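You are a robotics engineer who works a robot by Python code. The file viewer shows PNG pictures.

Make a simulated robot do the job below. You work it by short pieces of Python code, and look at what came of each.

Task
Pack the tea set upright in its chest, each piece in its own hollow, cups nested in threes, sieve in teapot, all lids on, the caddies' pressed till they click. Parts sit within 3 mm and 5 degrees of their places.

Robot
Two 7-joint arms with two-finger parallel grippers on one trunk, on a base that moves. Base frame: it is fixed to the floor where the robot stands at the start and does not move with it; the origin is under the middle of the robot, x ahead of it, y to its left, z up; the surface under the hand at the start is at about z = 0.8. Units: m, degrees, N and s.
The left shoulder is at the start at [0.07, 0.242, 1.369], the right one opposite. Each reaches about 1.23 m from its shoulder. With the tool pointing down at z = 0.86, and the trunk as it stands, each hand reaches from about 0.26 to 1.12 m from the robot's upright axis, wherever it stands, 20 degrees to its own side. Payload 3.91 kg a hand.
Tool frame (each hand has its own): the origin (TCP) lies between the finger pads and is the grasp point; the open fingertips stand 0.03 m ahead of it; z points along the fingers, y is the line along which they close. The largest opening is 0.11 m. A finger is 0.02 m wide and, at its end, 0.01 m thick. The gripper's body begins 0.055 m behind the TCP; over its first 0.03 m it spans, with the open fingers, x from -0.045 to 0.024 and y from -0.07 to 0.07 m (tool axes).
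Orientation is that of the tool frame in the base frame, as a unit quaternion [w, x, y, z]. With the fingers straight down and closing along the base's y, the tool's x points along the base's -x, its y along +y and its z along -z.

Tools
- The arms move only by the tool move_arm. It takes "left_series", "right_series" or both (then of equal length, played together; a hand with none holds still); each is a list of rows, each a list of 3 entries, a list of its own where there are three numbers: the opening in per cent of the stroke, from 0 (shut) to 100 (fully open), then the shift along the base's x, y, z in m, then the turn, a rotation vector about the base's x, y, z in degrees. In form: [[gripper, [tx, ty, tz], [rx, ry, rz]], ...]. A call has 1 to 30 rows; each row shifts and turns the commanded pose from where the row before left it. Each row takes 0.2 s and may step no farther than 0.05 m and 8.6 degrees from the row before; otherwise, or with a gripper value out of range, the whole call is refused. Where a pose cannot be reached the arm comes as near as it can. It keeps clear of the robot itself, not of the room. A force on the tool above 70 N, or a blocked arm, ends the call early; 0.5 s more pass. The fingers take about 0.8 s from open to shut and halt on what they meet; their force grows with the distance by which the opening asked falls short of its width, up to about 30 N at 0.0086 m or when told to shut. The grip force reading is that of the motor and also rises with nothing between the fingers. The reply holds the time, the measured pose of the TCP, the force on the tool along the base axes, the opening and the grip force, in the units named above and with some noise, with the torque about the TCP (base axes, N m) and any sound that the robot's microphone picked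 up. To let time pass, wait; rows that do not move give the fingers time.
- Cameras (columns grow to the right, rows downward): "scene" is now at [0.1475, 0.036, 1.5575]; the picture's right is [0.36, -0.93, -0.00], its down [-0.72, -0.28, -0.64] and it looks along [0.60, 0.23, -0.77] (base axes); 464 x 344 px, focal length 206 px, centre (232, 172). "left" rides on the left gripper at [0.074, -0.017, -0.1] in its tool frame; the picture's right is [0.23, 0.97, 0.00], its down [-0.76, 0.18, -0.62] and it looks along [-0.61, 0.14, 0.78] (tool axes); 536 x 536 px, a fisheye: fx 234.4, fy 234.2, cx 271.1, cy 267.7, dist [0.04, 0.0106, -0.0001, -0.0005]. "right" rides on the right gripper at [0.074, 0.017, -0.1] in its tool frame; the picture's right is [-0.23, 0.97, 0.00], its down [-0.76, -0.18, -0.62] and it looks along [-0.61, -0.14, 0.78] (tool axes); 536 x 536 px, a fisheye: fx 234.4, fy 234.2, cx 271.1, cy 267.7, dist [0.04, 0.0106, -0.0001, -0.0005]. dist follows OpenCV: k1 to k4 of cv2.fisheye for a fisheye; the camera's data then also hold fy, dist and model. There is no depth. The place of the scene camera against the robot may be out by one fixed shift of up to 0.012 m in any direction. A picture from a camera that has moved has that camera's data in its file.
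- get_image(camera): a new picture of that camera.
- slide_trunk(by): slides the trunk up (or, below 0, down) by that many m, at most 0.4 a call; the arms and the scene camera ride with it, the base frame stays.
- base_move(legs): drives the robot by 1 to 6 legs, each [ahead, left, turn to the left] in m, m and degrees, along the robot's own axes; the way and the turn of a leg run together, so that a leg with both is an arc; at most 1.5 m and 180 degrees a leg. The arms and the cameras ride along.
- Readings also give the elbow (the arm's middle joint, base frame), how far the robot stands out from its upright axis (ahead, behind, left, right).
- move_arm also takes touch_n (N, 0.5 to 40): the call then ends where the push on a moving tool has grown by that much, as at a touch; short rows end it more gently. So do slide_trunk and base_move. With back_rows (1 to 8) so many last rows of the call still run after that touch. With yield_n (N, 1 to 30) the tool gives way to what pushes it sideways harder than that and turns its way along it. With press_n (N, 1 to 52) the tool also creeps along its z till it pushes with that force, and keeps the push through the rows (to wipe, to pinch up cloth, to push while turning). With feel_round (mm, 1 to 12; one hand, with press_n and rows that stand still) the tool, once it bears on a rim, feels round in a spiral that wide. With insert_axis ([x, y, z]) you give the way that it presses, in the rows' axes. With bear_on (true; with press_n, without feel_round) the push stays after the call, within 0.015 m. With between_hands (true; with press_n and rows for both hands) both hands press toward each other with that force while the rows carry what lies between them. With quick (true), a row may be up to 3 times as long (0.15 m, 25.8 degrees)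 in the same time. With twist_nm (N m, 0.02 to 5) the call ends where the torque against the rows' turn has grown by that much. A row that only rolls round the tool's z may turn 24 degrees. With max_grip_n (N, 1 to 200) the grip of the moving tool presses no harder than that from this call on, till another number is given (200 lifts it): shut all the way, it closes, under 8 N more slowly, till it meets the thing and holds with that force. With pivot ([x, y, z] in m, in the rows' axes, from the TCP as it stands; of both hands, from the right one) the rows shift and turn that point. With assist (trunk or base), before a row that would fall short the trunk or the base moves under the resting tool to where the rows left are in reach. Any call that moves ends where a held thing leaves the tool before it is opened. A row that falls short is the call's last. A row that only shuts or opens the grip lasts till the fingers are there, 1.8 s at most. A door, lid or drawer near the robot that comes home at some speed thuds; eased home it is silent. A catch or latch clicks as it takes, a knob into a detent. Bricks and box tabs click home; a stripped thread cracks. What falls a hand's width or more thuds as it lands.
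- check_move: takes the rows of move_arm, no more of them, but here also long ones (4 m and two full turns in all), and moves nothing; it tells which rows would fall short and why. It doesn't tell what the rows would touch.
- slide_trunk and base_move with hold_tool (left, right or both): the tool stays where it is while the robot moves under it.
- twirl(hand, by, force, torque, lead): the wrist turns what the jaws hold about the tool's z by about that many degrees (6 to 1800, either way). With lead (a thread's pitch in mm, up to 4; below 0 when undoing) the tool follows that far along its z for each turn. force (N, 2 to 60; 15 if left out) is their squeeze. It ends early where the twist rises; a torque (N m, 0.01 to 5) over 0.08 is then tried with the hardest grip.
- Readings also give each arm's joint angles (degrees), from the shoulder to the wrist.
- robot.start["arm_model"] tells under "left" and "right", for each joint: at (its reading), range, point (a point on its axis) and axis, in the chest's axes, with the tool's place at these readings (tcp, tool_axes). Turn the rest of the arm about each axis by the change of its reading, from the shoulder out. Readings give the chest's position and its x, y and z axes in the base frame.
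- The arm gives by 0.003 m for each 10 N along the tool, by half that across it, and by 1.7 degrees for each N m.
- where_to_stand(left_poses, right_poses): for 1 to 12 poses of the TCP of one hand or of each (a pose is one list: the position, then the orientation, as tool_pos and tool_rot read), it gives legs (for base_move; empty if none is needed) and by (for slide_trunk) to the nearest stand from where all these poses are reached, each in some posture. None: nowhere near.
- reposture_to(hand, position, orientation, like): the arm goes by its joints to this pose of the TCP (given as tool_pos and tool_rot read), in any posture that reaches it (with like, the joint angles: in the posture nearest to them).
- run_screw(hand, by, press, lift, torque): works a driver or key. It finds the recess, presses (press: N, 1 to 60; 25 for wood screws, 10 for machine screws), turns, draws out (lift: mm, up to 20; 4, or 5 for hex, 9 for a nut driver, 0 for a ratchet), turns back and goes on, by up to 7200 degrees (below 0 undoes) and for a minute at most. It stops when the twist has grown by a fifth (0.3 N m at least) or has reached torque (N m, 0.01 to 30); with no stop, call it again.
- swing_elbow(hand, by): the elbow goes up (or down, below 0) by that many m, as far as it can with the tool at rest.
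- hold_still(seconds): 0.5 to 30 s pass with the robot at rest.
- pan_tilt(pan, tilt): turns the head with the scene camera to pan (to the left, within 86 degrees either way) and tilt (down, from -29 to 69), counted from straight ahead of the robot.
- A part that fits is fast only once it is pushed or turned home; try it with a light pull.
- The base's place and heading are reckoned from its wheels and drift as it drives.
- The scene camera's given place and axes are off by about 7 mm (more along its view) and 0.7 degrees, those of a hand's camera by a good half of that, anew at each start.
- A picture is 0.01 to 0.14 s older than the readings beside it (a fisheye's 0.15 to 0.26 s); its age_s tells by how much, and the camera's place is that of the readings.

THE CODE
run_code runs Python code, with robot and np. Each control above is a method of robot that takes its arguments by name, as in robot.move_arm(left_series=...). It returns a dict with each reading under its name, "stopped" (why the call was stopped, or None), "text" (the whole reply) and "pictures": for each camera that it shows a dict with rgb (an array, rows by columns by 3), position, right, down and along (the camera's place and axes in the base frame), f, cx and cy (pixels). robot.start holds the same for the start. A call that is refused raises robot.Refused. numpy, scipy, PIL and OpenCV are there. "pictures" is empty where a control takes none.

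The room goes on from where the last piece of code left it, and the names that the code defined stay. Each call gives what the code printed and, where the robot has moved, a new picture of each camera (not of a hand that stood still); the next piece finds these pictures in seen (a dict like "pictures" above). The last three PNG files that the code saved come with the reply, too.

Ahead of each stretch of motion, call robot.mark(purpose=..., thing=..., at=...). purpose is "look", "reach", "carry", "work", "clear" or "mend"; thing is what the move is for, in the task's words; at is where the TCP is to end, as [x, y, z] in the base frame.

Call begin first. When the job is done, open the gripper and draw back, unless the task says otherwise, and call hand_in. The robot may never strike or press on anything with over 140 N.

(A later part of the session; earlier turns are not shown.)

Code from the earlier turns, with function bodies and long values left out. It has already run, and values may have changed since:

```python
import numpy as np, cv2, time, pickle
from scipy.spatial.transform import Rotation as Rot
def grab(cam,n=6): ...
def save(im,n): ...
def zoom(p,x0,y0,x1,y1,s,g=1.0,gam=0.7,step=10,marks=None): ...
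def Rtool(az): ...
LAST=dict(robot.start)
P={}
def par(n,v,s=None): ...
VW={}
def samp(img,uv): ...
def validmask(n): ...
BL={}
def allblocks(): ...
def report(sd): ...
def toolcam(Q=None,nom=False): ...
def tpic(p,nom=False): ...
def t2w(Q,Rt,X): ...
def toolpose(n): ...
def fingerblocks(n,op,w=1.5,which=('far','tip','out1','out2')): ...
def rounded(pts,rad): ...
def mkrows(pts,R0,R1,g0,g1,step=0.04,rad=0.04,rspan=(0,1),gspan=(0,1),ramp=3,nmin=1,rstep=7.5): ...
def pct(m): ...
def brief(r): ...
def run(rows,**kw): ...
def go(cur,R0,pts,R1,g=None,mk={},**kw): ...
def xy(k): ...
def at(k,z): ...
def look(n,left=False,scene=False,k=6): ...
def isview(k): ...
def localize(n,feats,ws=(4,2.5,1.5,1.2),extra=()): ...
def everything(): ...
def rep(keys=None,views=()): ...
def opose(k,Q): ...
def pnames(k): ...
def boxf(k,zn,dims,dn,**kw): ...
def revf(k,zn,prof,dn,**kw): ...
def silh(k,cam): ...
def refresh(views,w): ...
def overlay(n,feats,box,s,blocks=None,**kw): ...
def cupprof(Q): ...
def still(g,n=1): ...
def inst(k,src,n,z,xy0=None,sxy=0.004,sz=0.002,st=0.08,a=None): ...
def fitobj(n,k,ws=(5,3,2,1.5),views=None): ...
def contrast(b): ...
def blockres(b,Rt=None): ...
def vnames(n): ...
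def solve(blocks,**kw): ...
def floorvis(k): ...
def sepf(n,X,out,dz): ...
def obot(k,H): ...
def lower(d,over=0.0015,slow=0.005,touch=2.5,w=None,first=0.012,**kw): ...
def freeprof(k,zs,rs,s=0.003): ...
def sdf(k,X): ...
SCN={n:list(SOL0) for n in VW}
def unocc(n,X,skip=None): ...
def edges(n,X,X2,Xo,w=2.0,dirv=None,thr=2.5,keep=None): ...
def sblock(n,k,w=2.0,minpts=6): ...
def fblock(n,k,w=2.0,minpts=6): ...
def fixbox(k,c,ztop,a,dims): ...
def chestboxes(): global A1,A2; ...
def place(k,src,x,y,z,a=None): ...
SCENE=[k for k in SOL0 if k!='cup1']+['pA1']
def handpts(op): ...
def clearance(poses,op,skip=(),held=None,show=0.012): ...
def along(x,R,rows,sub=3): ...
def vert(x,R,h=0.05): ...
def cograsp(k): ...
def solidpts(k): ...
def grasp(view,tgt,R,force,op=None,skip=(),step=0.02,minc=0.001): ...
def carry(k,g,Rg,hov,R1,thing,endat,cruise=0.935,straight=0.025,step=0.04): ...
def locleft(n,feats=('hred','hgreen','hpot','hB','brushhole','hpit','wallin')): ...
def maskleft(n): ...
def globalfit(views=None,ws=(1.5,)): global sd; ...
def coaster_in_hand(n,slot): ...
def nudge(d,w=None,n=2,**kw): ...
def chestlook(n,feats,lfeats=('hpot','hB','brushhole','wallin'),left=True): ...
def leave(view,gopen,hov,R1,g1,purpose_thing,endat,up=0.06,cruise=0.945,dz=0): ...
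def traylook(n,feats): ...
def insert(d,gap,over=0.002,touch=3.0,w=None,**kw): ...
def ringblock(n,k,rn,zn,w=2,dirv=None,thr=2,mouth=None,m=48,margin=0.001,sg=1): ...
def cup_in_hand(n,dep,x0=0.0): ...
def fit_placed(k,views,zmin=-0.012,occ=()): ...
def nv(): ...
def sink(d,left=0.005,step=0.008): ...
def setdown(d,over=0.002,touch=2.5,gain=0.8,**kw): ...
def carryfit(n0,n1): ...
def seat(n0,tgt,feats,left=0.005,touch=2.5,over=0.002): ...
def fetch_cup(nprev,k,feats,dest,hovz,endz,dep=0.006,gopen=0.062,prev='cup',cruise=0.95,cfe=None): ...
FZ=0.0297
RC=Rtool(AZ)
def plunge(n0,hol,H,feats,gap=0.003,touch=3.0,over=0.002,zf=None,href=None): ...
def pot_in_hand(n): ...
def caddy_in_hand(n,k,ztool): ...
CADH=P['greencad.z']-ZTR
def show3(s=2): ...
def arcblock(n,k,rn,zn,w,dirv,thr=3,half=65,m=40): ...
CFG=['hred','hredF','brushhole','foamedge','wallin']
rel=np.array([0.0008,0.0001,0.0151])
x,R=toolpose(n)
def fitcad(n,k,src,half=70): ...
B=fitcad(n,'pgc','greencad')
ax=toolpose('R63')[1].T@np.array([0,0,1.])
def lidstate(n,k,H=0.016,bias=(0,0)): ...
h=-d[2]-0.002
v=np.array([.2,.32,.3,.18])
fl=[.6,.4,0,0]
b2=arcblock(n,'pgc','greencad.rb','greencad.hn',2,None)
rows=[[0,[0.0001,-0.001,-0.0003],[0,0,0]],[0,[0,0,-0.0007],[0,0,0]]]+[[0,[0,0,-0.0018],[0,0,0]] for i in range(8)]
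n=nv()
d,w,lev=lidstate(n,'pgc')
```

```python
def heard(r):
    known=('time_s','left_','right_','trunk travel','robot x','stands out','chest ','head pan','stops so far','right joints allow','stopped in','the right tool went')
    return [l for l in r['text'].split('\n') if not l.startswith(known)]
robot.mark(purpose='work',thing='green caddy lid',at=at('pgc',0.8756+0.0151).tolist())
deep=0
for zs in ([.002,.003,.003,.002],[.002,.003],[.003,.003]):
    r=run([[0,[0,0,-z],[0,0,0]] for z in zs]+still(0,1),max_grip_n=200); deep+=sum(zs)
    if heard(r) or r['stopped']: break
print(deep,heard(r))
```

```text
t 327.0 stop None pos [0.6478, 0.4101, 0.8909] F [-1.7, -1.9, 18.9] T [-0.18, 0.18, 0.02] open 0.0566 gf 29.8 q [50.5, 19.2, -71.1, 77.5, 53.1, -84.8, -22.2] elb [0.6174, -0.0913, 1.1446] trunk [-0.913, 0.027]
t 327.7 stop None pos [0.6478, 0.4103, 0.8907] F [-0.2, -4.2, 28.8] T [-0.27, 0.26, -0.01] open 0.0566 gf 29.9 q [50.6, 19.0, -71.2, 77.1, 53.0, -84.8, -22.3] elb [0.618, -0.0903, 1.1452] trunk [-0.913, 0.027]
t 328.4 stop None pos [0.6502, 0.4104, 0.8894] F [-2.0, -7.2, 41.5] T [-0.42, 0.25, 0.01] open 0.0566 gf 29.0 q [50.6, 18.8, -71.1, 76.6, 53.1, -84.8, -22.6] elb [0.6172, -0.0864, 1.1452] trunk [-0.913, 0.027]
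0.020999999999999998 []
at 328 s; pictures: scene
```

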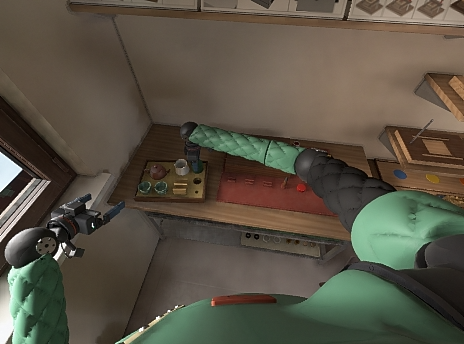

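```python
print(r['text'][-400:])
p=grab('right',6); q=grab('left',6)
a=zoom(p,205,165,335,295,4.5,gam=0.5); b=zoom(VW[n]['p'],205,165,335,295,4.5,gam=0.5)
save(np.hstack([b,a]),'a.png')
save(np.hstack([zoom(VW['LR68']['p'],180,95,240,155,9),zoom(q,180,95,240,155,9)]),'b.png')
print(p['raw'][-1].get('text'))
```

```text
: [0.6172, -0.0864, 1.1452]
right joints allow a turn about the tool's z of: [230.0, -160.0]
trunk travel left (down, up): [-0.913, 0.027]
robot x, y, heading: [-0.0026, -0.0671, 36.6]
stands out: [0.866, 0.27, 0.44, 0.478]
chest position: [0.0024, -0.065, 1.4669]
chest axes: [[0.8027, 0.5964, -0.0017], [-0.5964, 0.8027, -0.0006], [0.001, 0.0015, 1.0]]
head pan, tilt: [-12.9, 52.1]
stops so far: 1
taken
at 328 s; pictures: a.png, b.png
```

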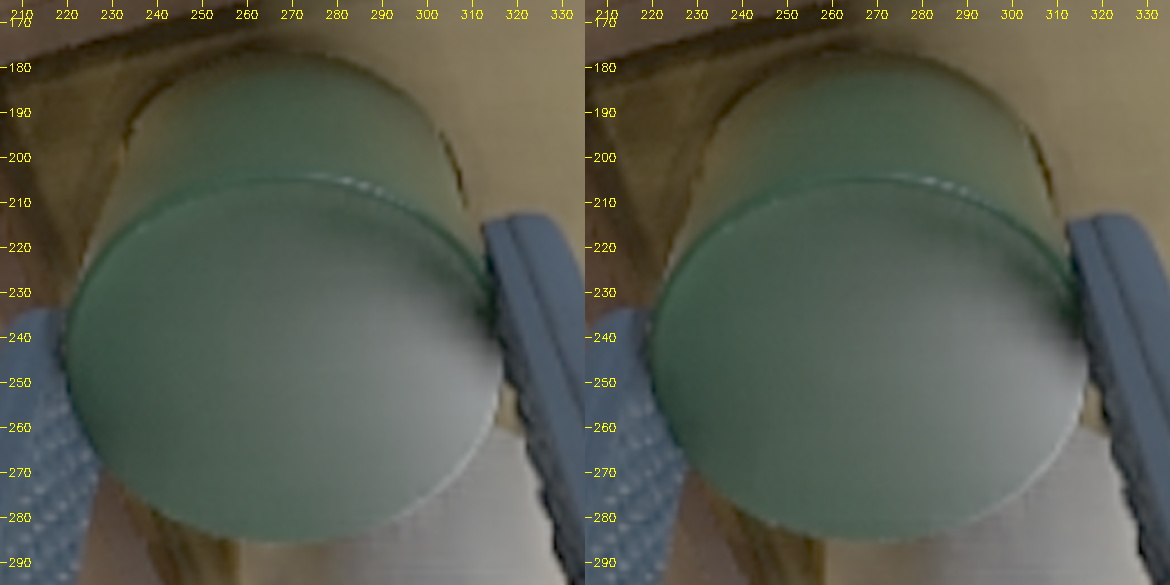

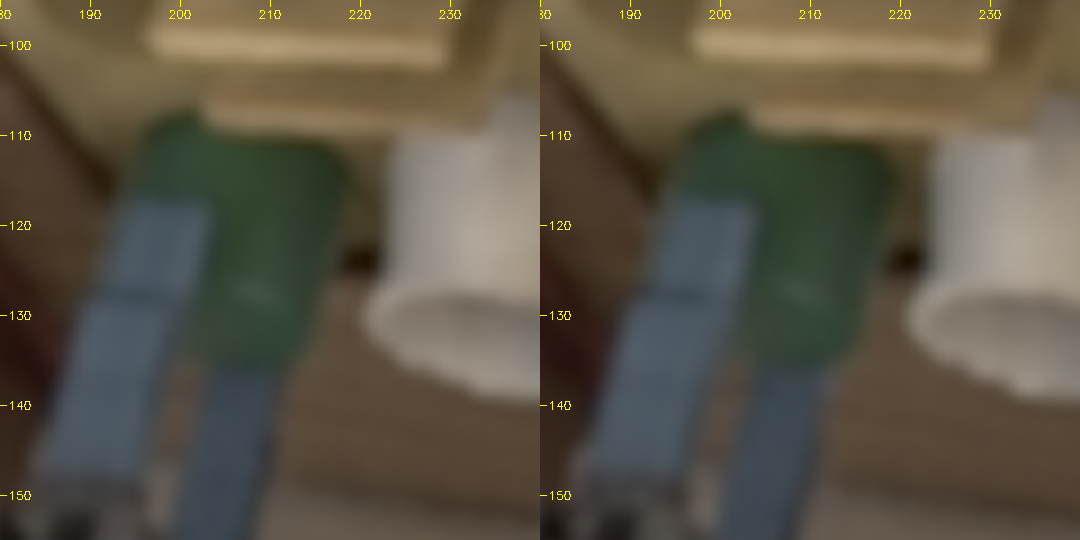

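```python
n0=n
rows=[[0,[0,0,z],[0,0,0]] for z in (0.005,0.007,0.006,0.0035,0.002,0.0015)]
r=run(rows)
n=nv(); chestlook(n,CFG,lfeats=('brushhole','wallin','foamedge'),left=True)
d,w,lev=lidstate(n,'pgc'); print(LAST['right_mean force'])
save(np.hstack([zoom(VW[n0]['p'],205,165,335,295,4.5,gam=0.5),zoom(VW[n]['p'],205,165,335,295,4.5,gam=0.5)]),'a.png')
save(np.hstack([overlay('LR69',[],(180,95,240,155),9,None),overlay('L'+n,[],(180,95,240,155),9,None)]),'b.png')
```

```text
t 329.9 stop None pos [0.6487, 0.4094, 0.896] F [0.2, 0.2, -0.3] T [-0.04, 0.02, 0.0] open 0.0566 gf 29.5 q [50.6, 19.6, -70.9, 78.8, 52.8, -85.4, -21.6] elb [0.6208, -0.0956, 1.1483] trunk [-0.913, 0.027]
n 114 med 0.086 rms<1.5 0.31 frac>1 0.018
R73 [-0.81 -0.21 -1.18] [-0.05 -0.01 -0.09] 
[('hred', 52, 0.08), ('hredF', 16, 0.14), ('brushhole', 19, 0.06), ('foamedge', 15, 0.06), ('wallin', 12, 0.69)]
n 102 med 0.074 rms<1.5 0.165 frac>1 0.0
LR73 [-0.03 -0.13  0.61] [ 0.1  -0.08 -0.06] 
[('brushhole', 19, 0.13), ('wallin', 38, 0.07), ('foamedge', 45, 0.06)]
lid edge to neck top mm [-0.4663  0.7472  5.4916] turn to level [-0.1177 -0.0409  0.    ]
[-0.24, 0.05, -0.15]
at 330 s; pictures: scene, right, a.png, b.png
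```

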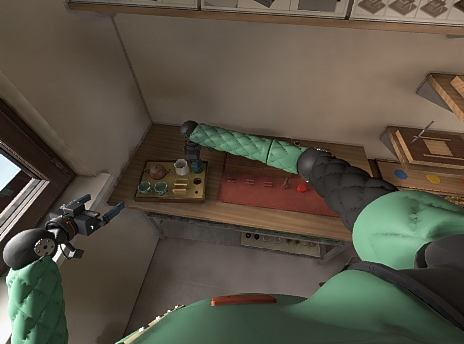

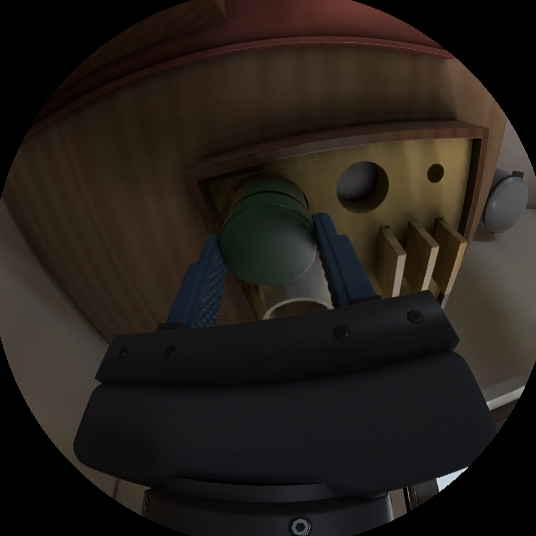

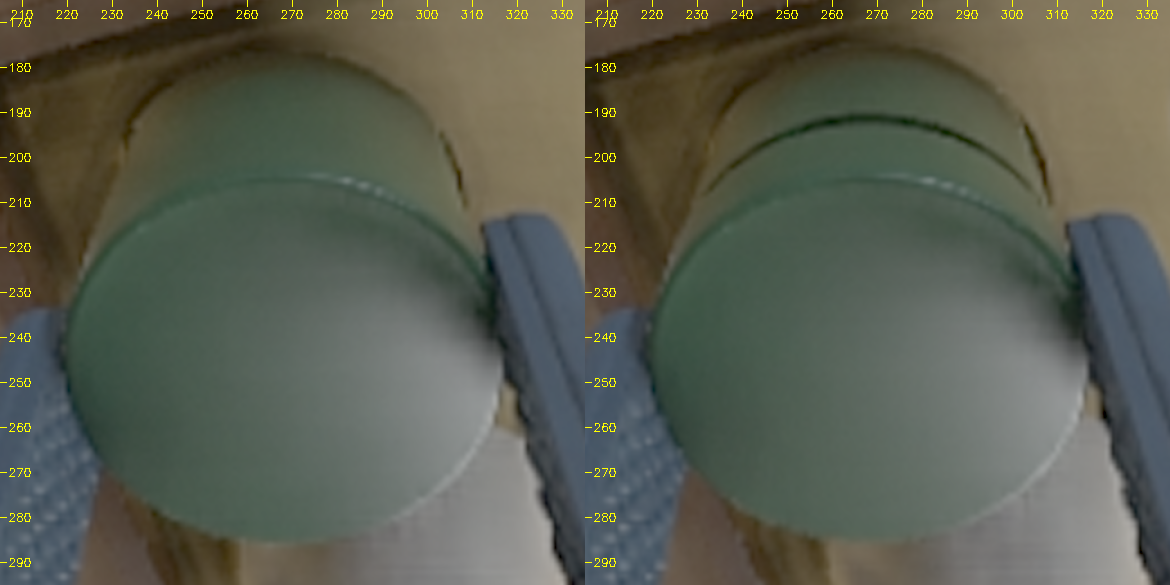

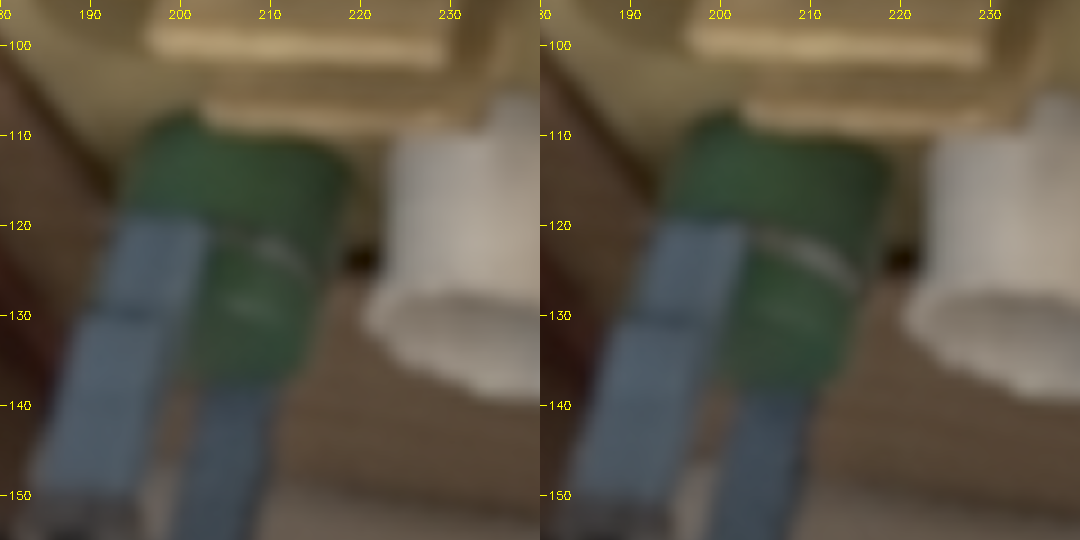

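```python
robot.mark(purpose='mend',thing='green caddy lid',at=at('pgc',0.8756+0.0151).tolist())
up=[0.004,0.009,0.014,0.015,0.009,0.003]; dn=[0.004,0.011,0.014,0.010,0.005,0.002]
r=run([[0,[0,0,z],[0,0,0]] for z in up]+[[0,[0,0,-z],[0,0,0]] for z in dn],max_grip_n=20)
n=nv(); chestlook(n,CFG,left=False)
B=fitcad(n,'pgc','greencad')
d,w,lev=lidstate(n,'pgc'); print(LAST['right_mean force'])
# has the lid crept in the fingers?
for v in ['R63','R64','R65','R70',n]:
    x,R=toolpose(v); SCN.setdefault(v,list(SCENE)); 
    im=VW[v]['p']['rgb']; col=im[278:292,262:274].mean(1); col2=im[198:211,255:265].mean(1)
    print(v,np.round(col[:,1]-col[:,0],0),np.round(col2[:,1],0))
```

```text
t 333.2 stop None pos [0.651, 0.409, 0.9039] F [0.2, 0.4, -0.5] T [-0.01, 0.03, -0.01] open 0.0569 gf 19.3 q [51.0, 19.9, -70.9, 79.4, 53.2, -85.9, -21.3] elb [0.6225, -0.0969, 1.1496] trunk [-0.913, 0.027]
n 118 med 0.095 rms<1.5 0.31 frac>1 0.025
R74 [ 0.56  0.16 -0.36] [-0.04 -0.02 -0.06] 
[('hred', 52, 0.08), ('hredF', 16, 0.12), ('brushhole', 19, 0.07), ('foamedge', 18, 0.11), ('wallin', 13, 0.62)]
n 40 med 0.113 rms<1.5 0.374 frac>1 0.05
pgc [0.6493 0.4101]
lid edge to neck top mm [-0.4072  1.8131 -1.4987] turn to level [-0.0182 -0.0161  0.    ]
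[-0.33, -0.06, -0.12]
R63 [ 20.  21.  21.  20.  20.  16.   6. -10. -25. -33. -35. -35. -35. -36.] [17. 20. 21. 22. 24. 26. 30. 35. 47. 52. 52. 52. 52.]
R64 [ 21.  21.  21.  21.  20.  17.   6. -10. -25. -33. -35. -35. -35. -35.] [25. 27. 28. 28. 29. 30. 32. 37. 49. 54. 54. 54. 54.]
R65 [10. 10. 10. 10. 10.  8.  5. -1. -6. -8. -8. -7. -6. -6.] [30. 30. 30. 30. 30. 30. 28. 26. 29. 30. 30. 30. 30.]
R70 [12. 12. 12. 12. 12. 12. 10.  5. -2. -7. -9. -9. -8. -7.] [33. 33. 34. 34. 34. 33. 33. 31. 32. 34. 34. 34. 34.]
R74 [12. 12. 12. 11. 12. 11.  8.  2. -4. -8. -9. -9. -9. -9.] [33. 33. 33. 33. 32. 32. 31. 29. 29. 32. 33. 33. 32.]
at 334 s; pictures: scene, right
```

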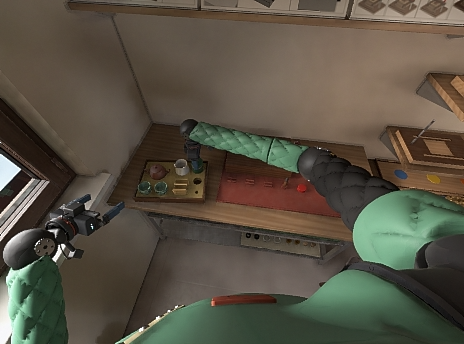

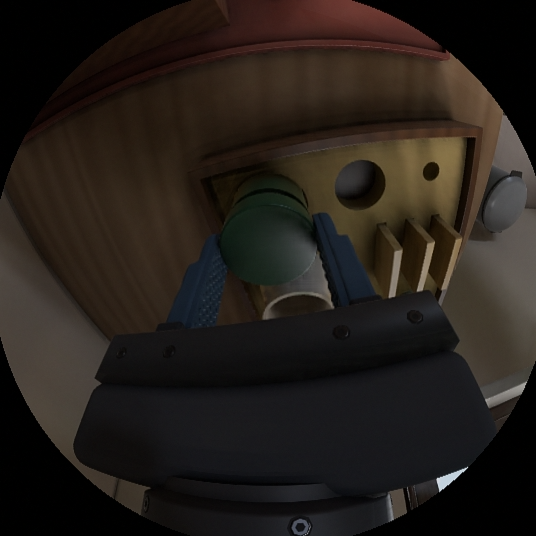

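```python
rows=[[0,[-0.0005,0.0008,-0.0002],[0,0,0]],[0,[0,0,-0.0005],[0,0,0]]]+[[0,[0,0,-0.0018],[0,0,0]] for i in range(8)]
r=run(rows,touch_n=4)
n=nv(); chestlook(n,CFG,left=False)
d,w,lev=lidstate(n,'pgc'); print(LAST['right_mean force'])
if d[2]>0.009:
    r=run(still(pct(0.063)))
    r=run([[pct(0.063),[0,0,0.003],[0,0,0]],[pct(0.063),[0,0,0.0025],[0,0,0]]])
    r=run(still(0),max_grip_n=28)
    n=nv(); chestlook(n,CFG,left=False)
    x,R=toolpose(n); print(x)
    inst('h','greenlid',n,0.8755,sxy=0.002,sz=0.002,st=0.01); B=fitobj(n,'h',(3,2,1.5))
    save(overlay(n,['h'],(200,160,340,300),7,B,gam=0.5),'a.png')
```

```text
t 336.4 stop stopped in row 10 (right hand): the force on the tool changed by as much as was asked; the commanded pose now lies on the row's line, as far along as the tool got pos [0.6485, 0.4098, 0.891] F [-0.1, -0.1, -0.4] T [0.07, -0.03, -0.02] open 0.0569 gf 18.3 q [50.5, 19.4, -71.0, 78.3, 52.7, -85.1, -21.7] elb [0.6192, -0.0947, 1.1457] trunk [-0.913, 0.027]
   >> stopped in row 10 (right hand): the force on the tool changed by as much as was asked; the commanded pose now lies on the row's line, as far along as the tool got
n 117 med 0.097 rms<1.5 0.302 frac>1 0.034
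R75 [0.3  0.16 0.33] [-0.06  0.04 -0.1 ] 
[('hred', 52, 0.09), ('hredF', 16, 0.1), ('brushhole', 20, 0.06), ('foamedge', 17, 0.1), ('wallin', 12, 0.72)]
lid edge to neck top mm [ 0.6572  1.0001 10.2894] turn to level [-0.1129 -0.0112  0.    ]
[0.2, 0.27, 0.08]
t 337.8 stop None pos [0.6488, 0.4116, 0.8901] F [1.0, 0.7, 0.5] T [0.03, 0.0, -0.02] open 0.0628 gf 0.1 q [50.5, 19.4, -71.1, 78.2, 52.7, -85.1, -21.7] elb [0.6171, -0.0913, 1.1431] trunk [-0.913, 0.027]
   >> right_mean force: [0.13, -0.12, 0.5]
t 338.4 stop None pos [0.6491, 0.4085, 0.8978] F [0.3, -0.1, -0.4] T [0.01, -0.03, 0.02] open 0.0628 gf 0.1 q [50.7, 19.6, -70.9, 78.8, 52.9, -85.6, -21.6] elb [0.6218, -0.0949, 1.1469] trunk [-0.913, 0.027]
t 339.5 stop None pos [0.6488, 0.4088, 0.8976] F [0.3, -0.6, -0.4] T [-0.02, -0.02, 0.0] open 0.0564 gf 30.1 q [50.6, 19.6, -70.8, 78.7, 52.9, -85.6, -21.6] elb [0.6228, -0.0927, 1.1477] trunk [-0.913, 0.027]
   >> right_mean force: [0.26, 0.02, 0.36]
n 111 med 0.086 rms<1.5 0.249 frac>1 0.009
R76 [-0.02  0.91 -0.86] [-0.01 -0.02 -0.09] 
[('hred', 52, 0.08), ('hredF', 16, 0.15), ('brushhole', 19, 0.05), ('foamedge', 14, 0.08), ('wallin', 10, 0.55)]
[0.6489 0.4094 0.897 ]
n 17 med 0.087 rms<1.5 0.213 frac>1 0.0
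h top [0.6487 0.4103 0.8762] tilt [0.037  0.0869] in tool [-0.8351 -0.0378 20.7799] sd {'h.x': 0.27, 'h.y': 0.99, 'h.z': 1.15, 'h.a': 30.0, 'h.rx': 9.85, 'h.ry': 9.41}
at 340 s; pictures: scene, right, a.png
```

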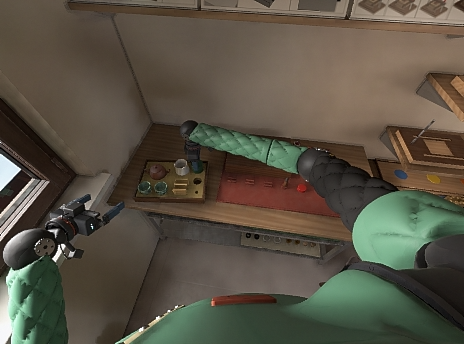

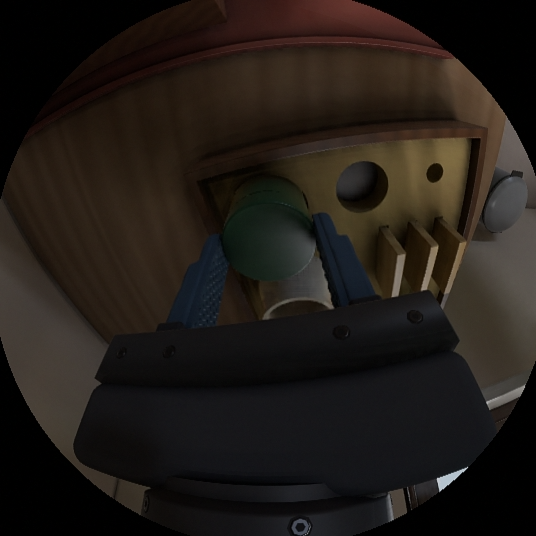

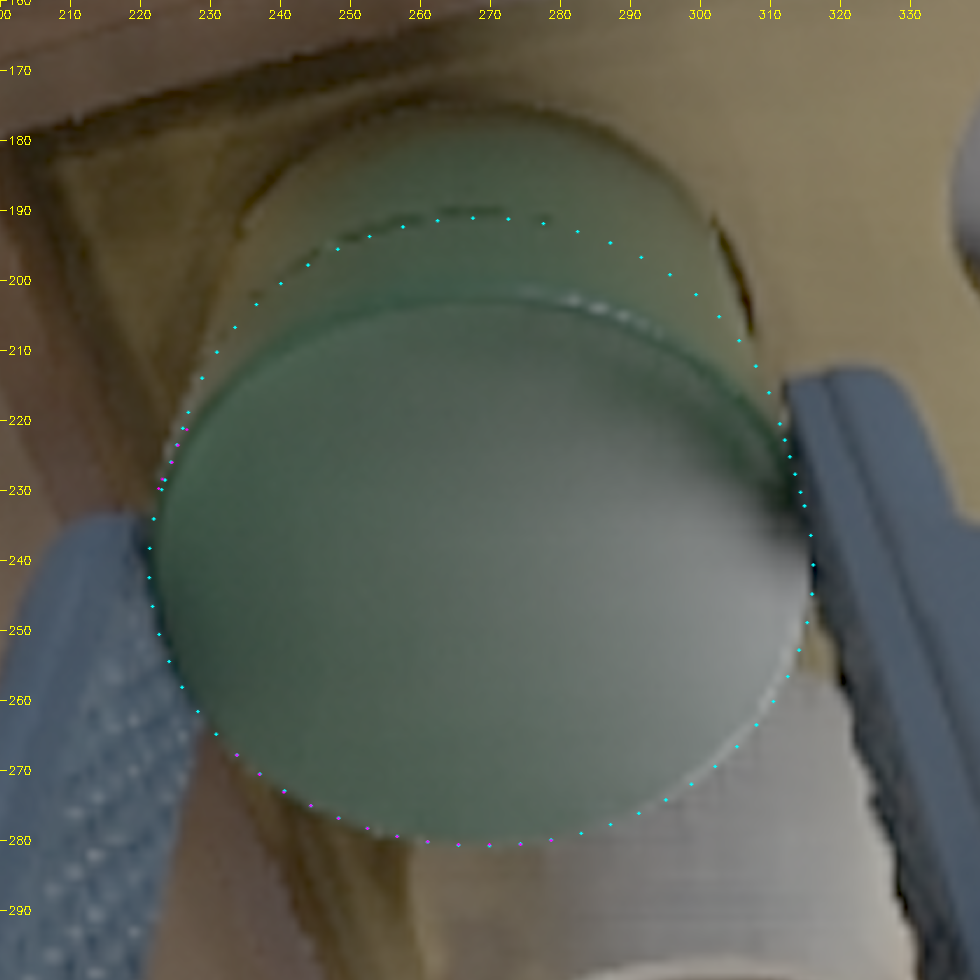

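```python
robot.mark(purpose='work',thing='green caddy lid',at=at('pgc',0.8965).tolist())
deep=0
for zs in ([.002,.003,.003,.002],[.002,.003],[.003,.003]):
    r=run([[0,[0,0,-z],[0,0,0]] for z in zs]+still(0,1)); deep+=sum(zs)
    if heard(r) or r['stopped']: break
print(deep,heard(r))
p=grab('right',6)
save(np.hstack([zoom(VW[n]['p'],205,165,335,295,4.5,gam=0.5),zoom(p,205,165,335,295,4.5,gam=0.5)]),'a.png')
```

```text
t 341.1 stop None pos [0.6498, 0.4093, 0.8958] F [1.5, -3.5, 19.6] T [-0.11, -0.04, 0.01] open 0.0564 gf 30.5 q [50.6, 19.3, -70.8, 78.1, 52.8, -85.3, -22.0] elb [0.6195, -0.0897, 1.149] trunk [-0.913, 0.027]
   >> heard: snap
0.01 ['heard: snap']
at 341 s; pictures: scene, a.png
```

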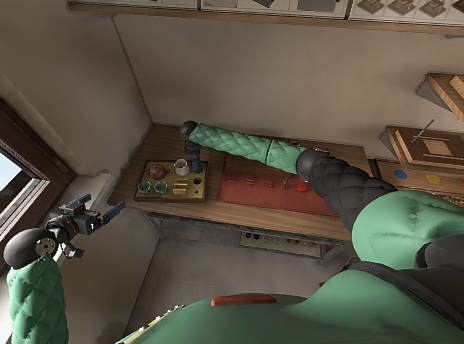

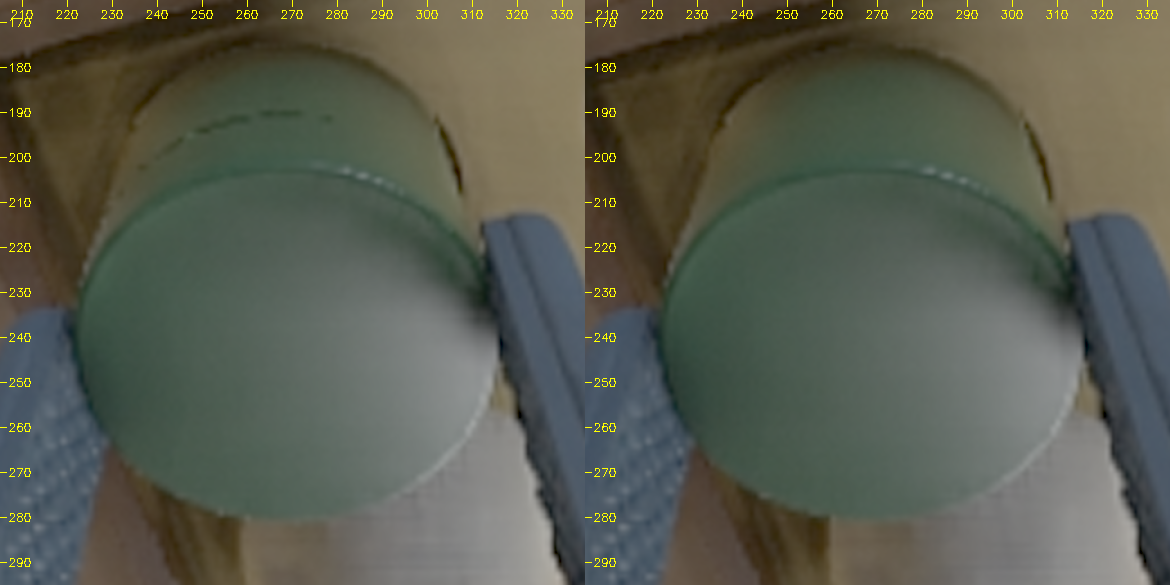

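```python
n0=n
r=run([[0,[0,0,z],[0,0,0]] for z in (0.004,0.0045,0.003,0.0015)])
n=nv(); chestlook(n,CFG,lfeats=('brushhole','wallin','foamedge'),left=True)
x,R=toolpose(n); print(x,LAST['right_mean force'])
save(np.hstack([zoom(VW[n0]['p'],205,165,335,295,4.5,gam=0.5),zoom(VW[n]['p'],205,165,335,295,4.5,gam=0.5)]),'a.png')
save(np.hstack([overlay('LR73',[],(180,95,240,155),9,None),overlay('L'+n,[],(180,95,240,155),9,None)]),'b.png')
```

```text
t 342.3 stop None pos [0.6482, 0.4106, 0.8998] F [-0.4, -0.1, -0.8] T [-0.01, -0.04, 0.02] open 0.0564 gf 30.2 q [50.7, 19.5, -70.6, 78.9, 52.9, -85.8, -21.5] elb [0.6169, -0.0939, 1.1466] trunk [-0.913, 0.027]
n 118 med 0.113 rms<1.5 0.33 frac>1 0.025
R77 [ 0.91 -0.16 -0.06] [-0.04 -0.04 -0.09] 
[('hred', 52, 0.07), ('hredF', 16, 0.14), ('brushhole', 19, 0.11), ('foamedge', 17, 0.13), ('wallin', 14, 0.81)]
n 102 med 0.068 rms<1.5 0.152 frac>1 0.0
LR77 [-0.14  0.16  0.07] [ 0.08 -0.01 -0.01] 
[('brushhole', 19, 0.15), ('wallin', 37, 0.07), ('foamedge', 46, 0.06)]
[0.6485 0.411  0.8996] [0.41, -0.07, -0.19]
at 343 s; pictures: scene, right, a.png, b.png
```

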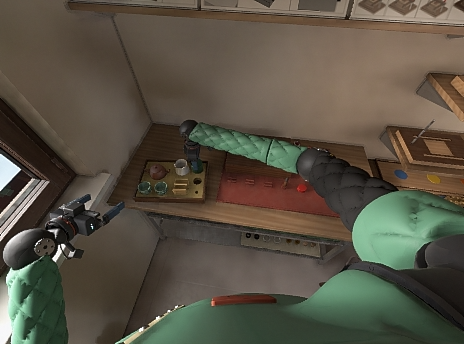

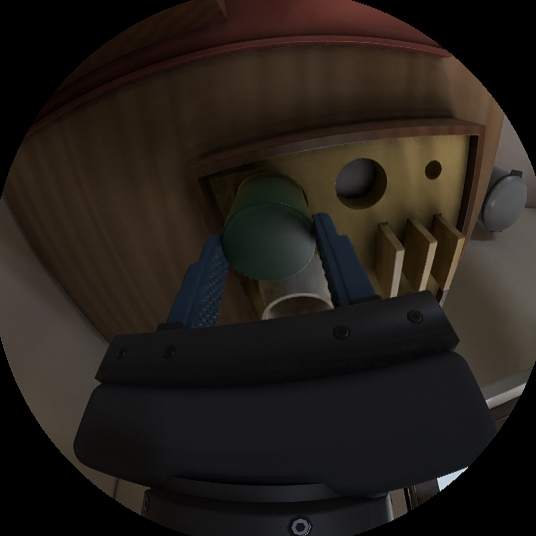

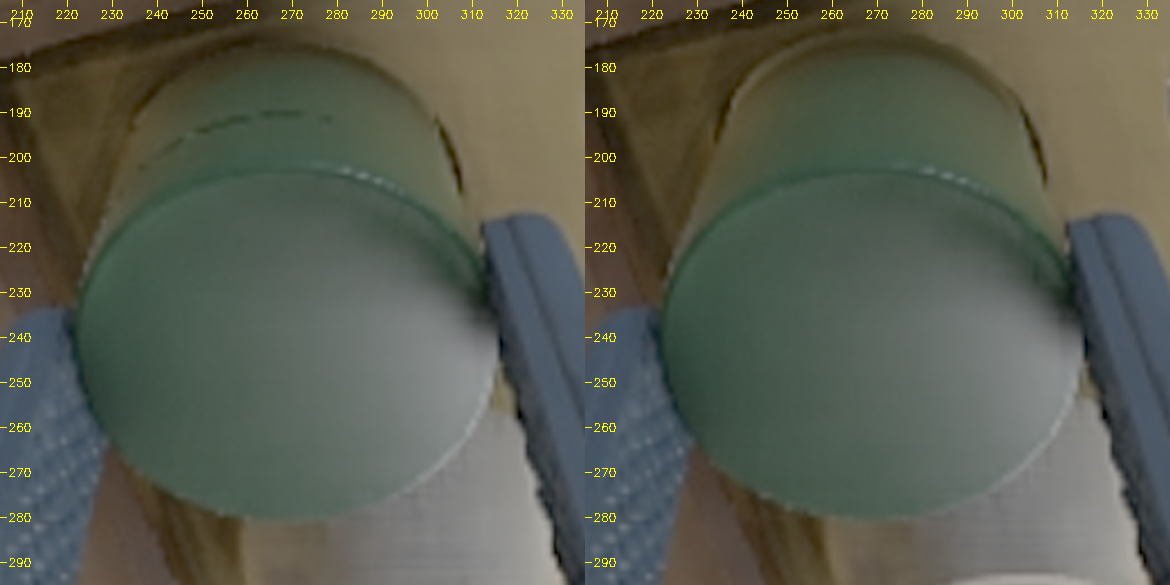

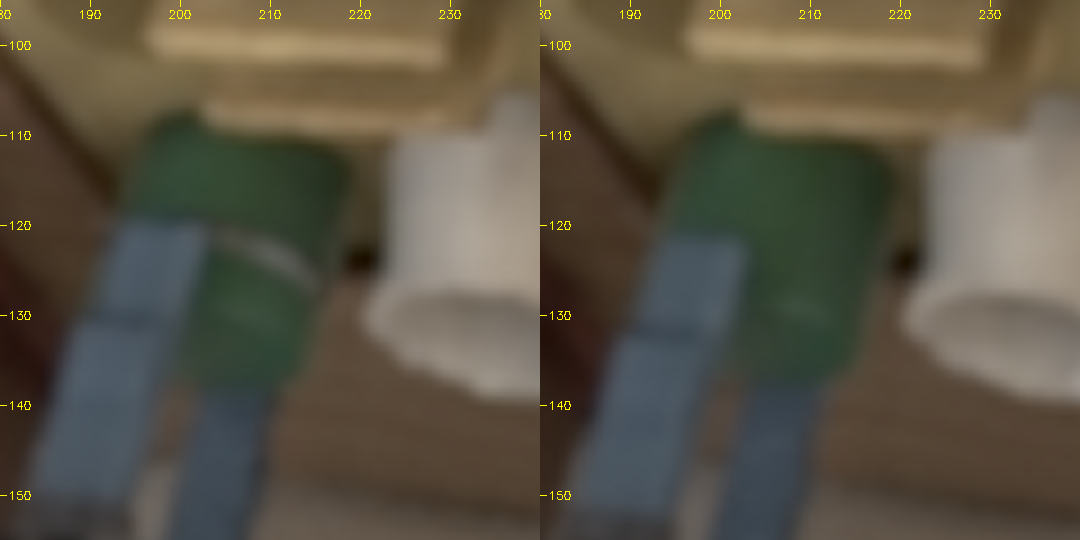

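```python
r=setdown(np.array([0.0003,-0.0009,-0.004]),over=0.003,touch=3)
n=nv(); chestlook(n,CFG,left=False)
x,R=toolpose(n); c=x+R@np.array([-0.0008,0,0.0208]); print('lid top',c,(c[:2]-xy('hgreen'))*1000)
P['pgc.x'],P['pgc.y']=c[:2]; place('pgl','greenlid',c[0],c[1],0.8752); SCENE.append('pgl')
RT=Rtool(106.7+3)
zg=0.8425+FZ; hov=at('redcad',P['redcad.z']+0.012+FZ)
print(clearance(vert(at('redcad',zg),RT),0.056))
if r['stopped']:
    r=leave(n,0.065,hov,RT,0.058,('green caddy lid','red caddy'),at('redcad',zg),up=0.05,cruise=0.955)
    if r:
        n=nv(); traylook(n,['redcad','greenlid'][:1]+['redlid','lid'])
        save(overlay(n,['redcad','lid'],(150,100,400,340),4,BL[n]),'a.png')
```

```text
t 344.4 stop stopped in row 5 (right hand): the force on the tool changed by as much as was asked; the commanded pose now lies on the row's line, as far along as the tool got pos [0.6501, 0.4088, 0.8941] F [0.7, 0.0, 2.1] T [0.0, -0.02, -0.02] open 0.0564 gf 29.5 q [50.5, 19.5, -70.7, 78.7, 52.7, -85.5, -21.7] elb [0.6187, -0.09, 1.144] trunk [-0.913, 0.027]
   >> stopped in row 5 (right hand): the force on the tool changed by as much as was asked; the commanded pose now lies on the row's line, as far along as the tool got
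went down 5.4 of 4.0
n 118 med 0.106 rms<1.5 0.306 frac>1 0.025
R78 [-0.33  0.06  0.51] [-0.02  0.03 -0.07] 
[('hred', 52, 0.06), ('hredF', 16, 0.16), ('brushhole', 19, 0.12), ('foamedge', 16, 0.09), ('wallin', 15, 0.67)]
lid top [0.6479 0.4108 0.8746] [-0.6098  0.334 ]
clearance mm {'redcad': 7.9}
0.007882562686740768
clearance mm {'pgc': 6.6, 'pgl': 3.5}
clearance mm {}
t 345.4 stop None pos [0.6497, 0.4093, 0.8955] F [-0.2, -0.4, 0.3] T [-0.04, -0.03, 0.0] open 0.0649 gf 0.0 q [50.5, 19.4, -70.7, 78.6, 52.8, -85.6, -21.7] elb [0.6177, -0.0939, 1.1453] trunk [-0.913, 0.027]
   >> right_mean force: [0.06, -0.15, 0.16]
t 349.9 stop None pos [1.001, -0.0107, 0.9103] F [-0.3, -0.3, -0.5] T [0.0, 0.01, 0.02] open 0.0578 gf 0.0 q [48.0, 50.9, -60.7, 70.1, 67.7, -76.2, -58.2] elb [0.6674, -0.3719, 1.2332] trunk [-0.913, 0.027]
n 182 med 0.229 rms<1.5 0.434 frac>1 0.033
R79 [ 0.08 -0.66  0.93] [ 0.09  0.01 -0.13] 
[('redcad', 85, 0.14), ('redlid', 35, 0.19), ('lid', 62, 0.49)]
tool [ 1.0009 -0.0111  0.9107]
at 350 s; pictures: scene, right, a.png
```

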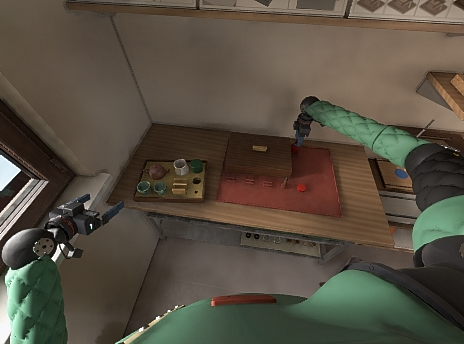

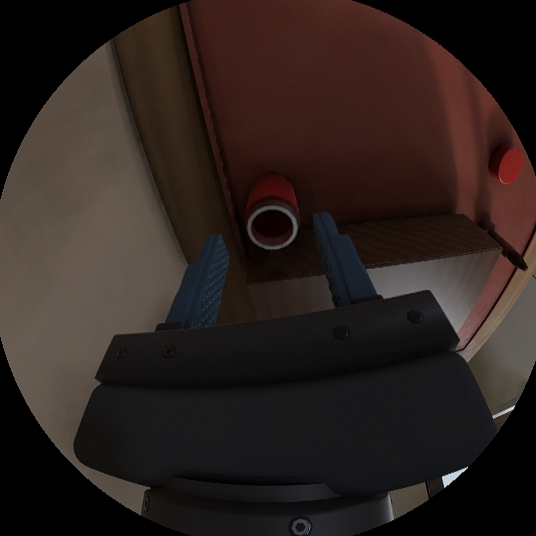

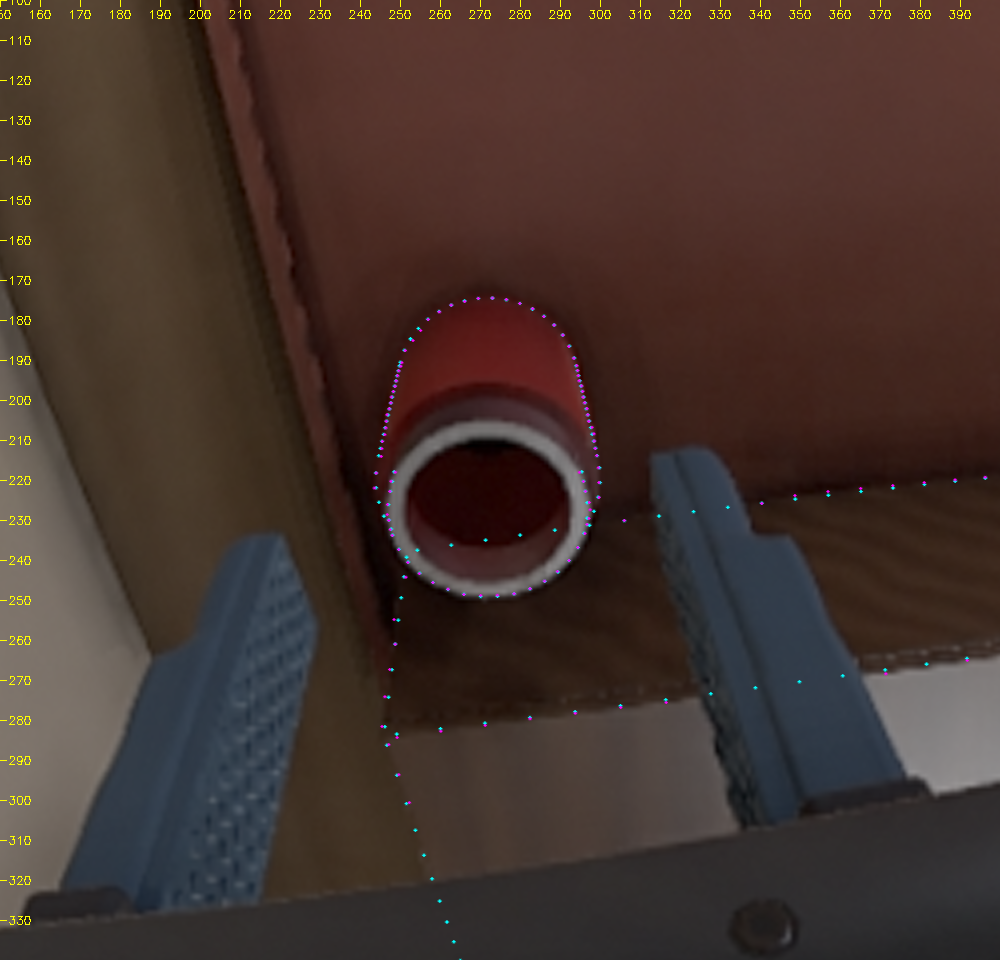

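```python
par('redcad.ri',0.0143,0.002)
for w in (3,2,1.5):
    B=[b for b in (sblock(n,'redcad',w),ringblock(n,'redcad','redcad.ri',None,w,dirv=(1,1,1),thr=4)) if b]
    solve(B,free=lambda q:q in('redcad.x','redcad.y','redcad.ri'),verbose=(w==1.5))
print(xy('redcad'),P['redcad.ri'],P['redcad.z'])
zg=0.8425+FZ
print('at the hollow'); clearance(vert(at('hred',zg+0.001),RC),0.049)
r=grasp(n,at('redcad',zg),RT,20,step=0.018)
if r:
    n=nv(); traylook(n,['redcad','redlid','lid'])
    g,Rg=toolpose(n); zrel=g[2]-P['redcad.z']; print(zrel,(at('redcad',P['redcad.z'])-g)@Rg*1000)
    save(overlay(n,['redcad'],(190,150,370,320),5,BL[n]),'a.png')
```

```text
n 133 med 0.149 rms<1.5 0.272 frac>1 0.015
[ 0.9989 -0.011 ] 0.014380304666181482 0.8699354413633795
at the hollow
clearance mm {'pgc': 8.6, 'pgl': 5.2}
clearance mm {'redcad': 8.8}
t 351.7 stop None pos [0.9977, -0.0121, 0.8742] F [0.4, 0.1, -0.2] T [0.02, 0.01, 0.02] open 0.0578 gf 0.1 q [46.7, 49.0, -61.1, 66.9, 66.8, -74.4, -59.2] elb [0.662, -0.3569, 1.216] trunk [-0.913, 0.027]
t 352.9 stop None pos [0.999, -0.0114, 0.873] F [-0.1, 0.2, 1.2] T [-0.04, -0.01, 0.0] open 0.0388 gf 17.1 q [46.6, 48.9, -61.0, 66.7, 67.0, -74.3, -59.4] elb [0.6622, -0.3584, 1.2205] trunk [-0.913, 0.027]
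   >> right_mean force: [0.01, -0.03, 0.18]
n 100 med 0.14 rms<1.5 0.347 frac>1 0.02
R80 [ 0.33 -0.4   0.43] [ 0.07  0.13 -0.15] 
[('redcad', 54, 0.13), ('redlid', 20, 0.12), ('lid', 26, 0.21)]
tool [ 0.9992 -0.0116  0.8732]
0.003305788951547761 [-0.7031  0.0218  3.306 ]
at 353 s; pictures: scene, right, a.png
```

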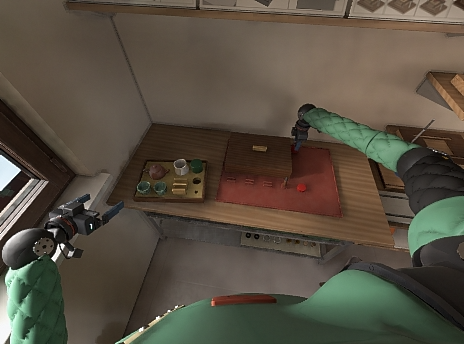

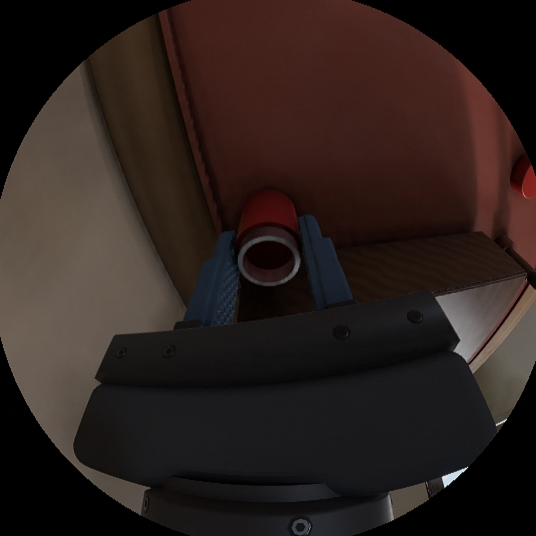

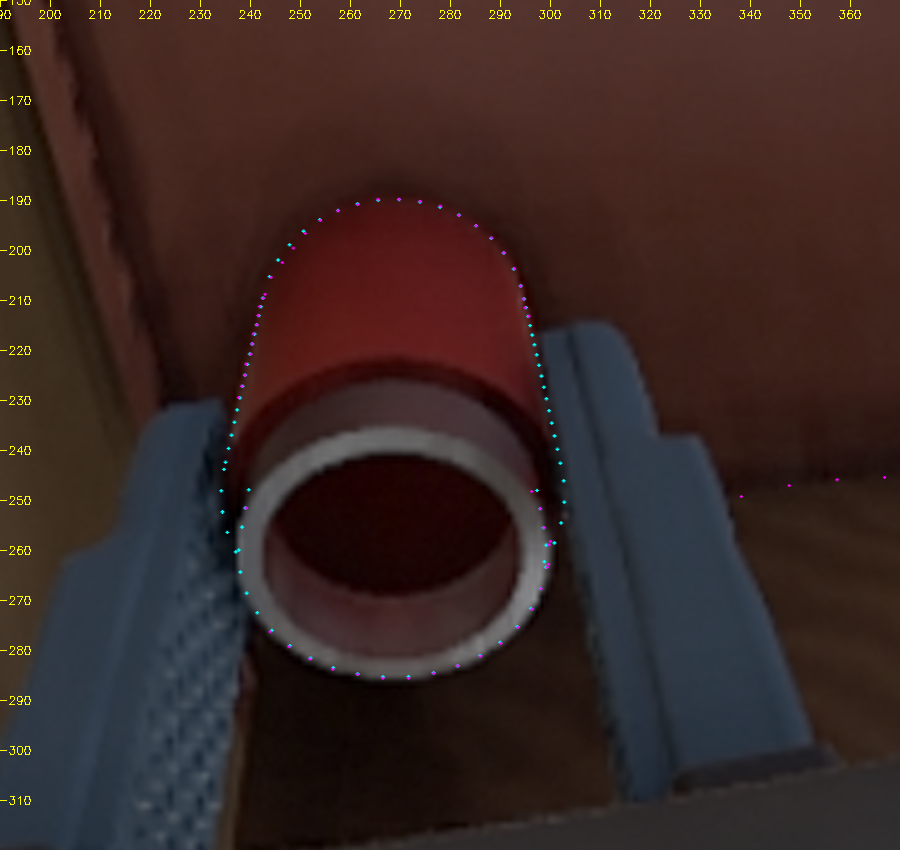

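```python
hov=at('hred',P['zfoam']+0.014+CADH+zrel)
gR=Rg
r=carry('redcad',g,Rg,hov,RC,'red caddy',at('hred',P['zfloor']+CADH+zrel),cruise=0.992,straight=0.07,step=0.036)
if r and not r['stopped']:
    CFR=['hred','brushhole','foamedge','wallin','pgl','pc1','pc2','pc3']
    n=nv(); chestlook(n,CFR,lfeats=('brushhole','wallin','foamedge'),left=True)
    B=caddy_in_hand(n,'redcad',zrel)
    print('foot off',(obot('h',CADH)[:2]-xy('hred'))*1000,'tool tilt',np.degrees(Rot.from_matrix(RC@toolpose(n)[1].T).as_rotvec()))
    save(overlay(n,['h','hred','brushhole'],(170,130,380,320),5,B+BL[n]),'a.png')
    save(overlay('L'+n,['h','hred'],(160,70,240,150),10,B),'b.png')
```

```text
clearance mm {}
t 359.4 stop None pos [0.5827, 0.3769, 0.9079] F [-0.2, 0.4, 0.0] T [0.0, 0.0, 0.01] open 0.0388 gf 17.1 q [48.1, 22.3, -72.0, 89.6, 51.2, -89.1, -14.8] elb [0.6181, -0.1251, 1.1315] trunk [-0.913, 0.027]
n 141 med 0.173 rms<1.5 0.454 frac>1 0.064
R81 [-0.13  1.12 -1.53] [-0.07  0.04 -0.02] 
[('hred', 28, 0.2), ('brushhole', 18, 0.12), ('foamedge', 27, 0.13), ('wallin', 11, 0.8), ('pgl', 30, 0.12), ('pc1', 11, 0.78), ('pc2', 8, 0.92), ('pc3', 8, 0.13)]
n 91 med 0.084 rms<1.5 0.204 frac>1 0.011
LR81 [-0.39  0.13 -0.05] [ 0.12 -0.02 -0.04] 
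[('brushhole', 19, 0.18), ('wallin', 38, 0.08), ('foamedge', 34, 0.06)]
n 184 med 0.151 rms<1.5 0.327 frac>1 0.022
top [0.5824 0.3772 0.9053] tilt [ 0.0683 -0.4433] in tool [-0.3899  0.0784  3.0752] [('h', 79, 0.19), ('hring', 48, 0.07), ('h', 57, 0.19)]
foot off [0.3389 0.9126] tool tilt [ 0.1675  0.3235 -0.0733]
at 360 s; pictures: scene, right, a.png, b.png
```

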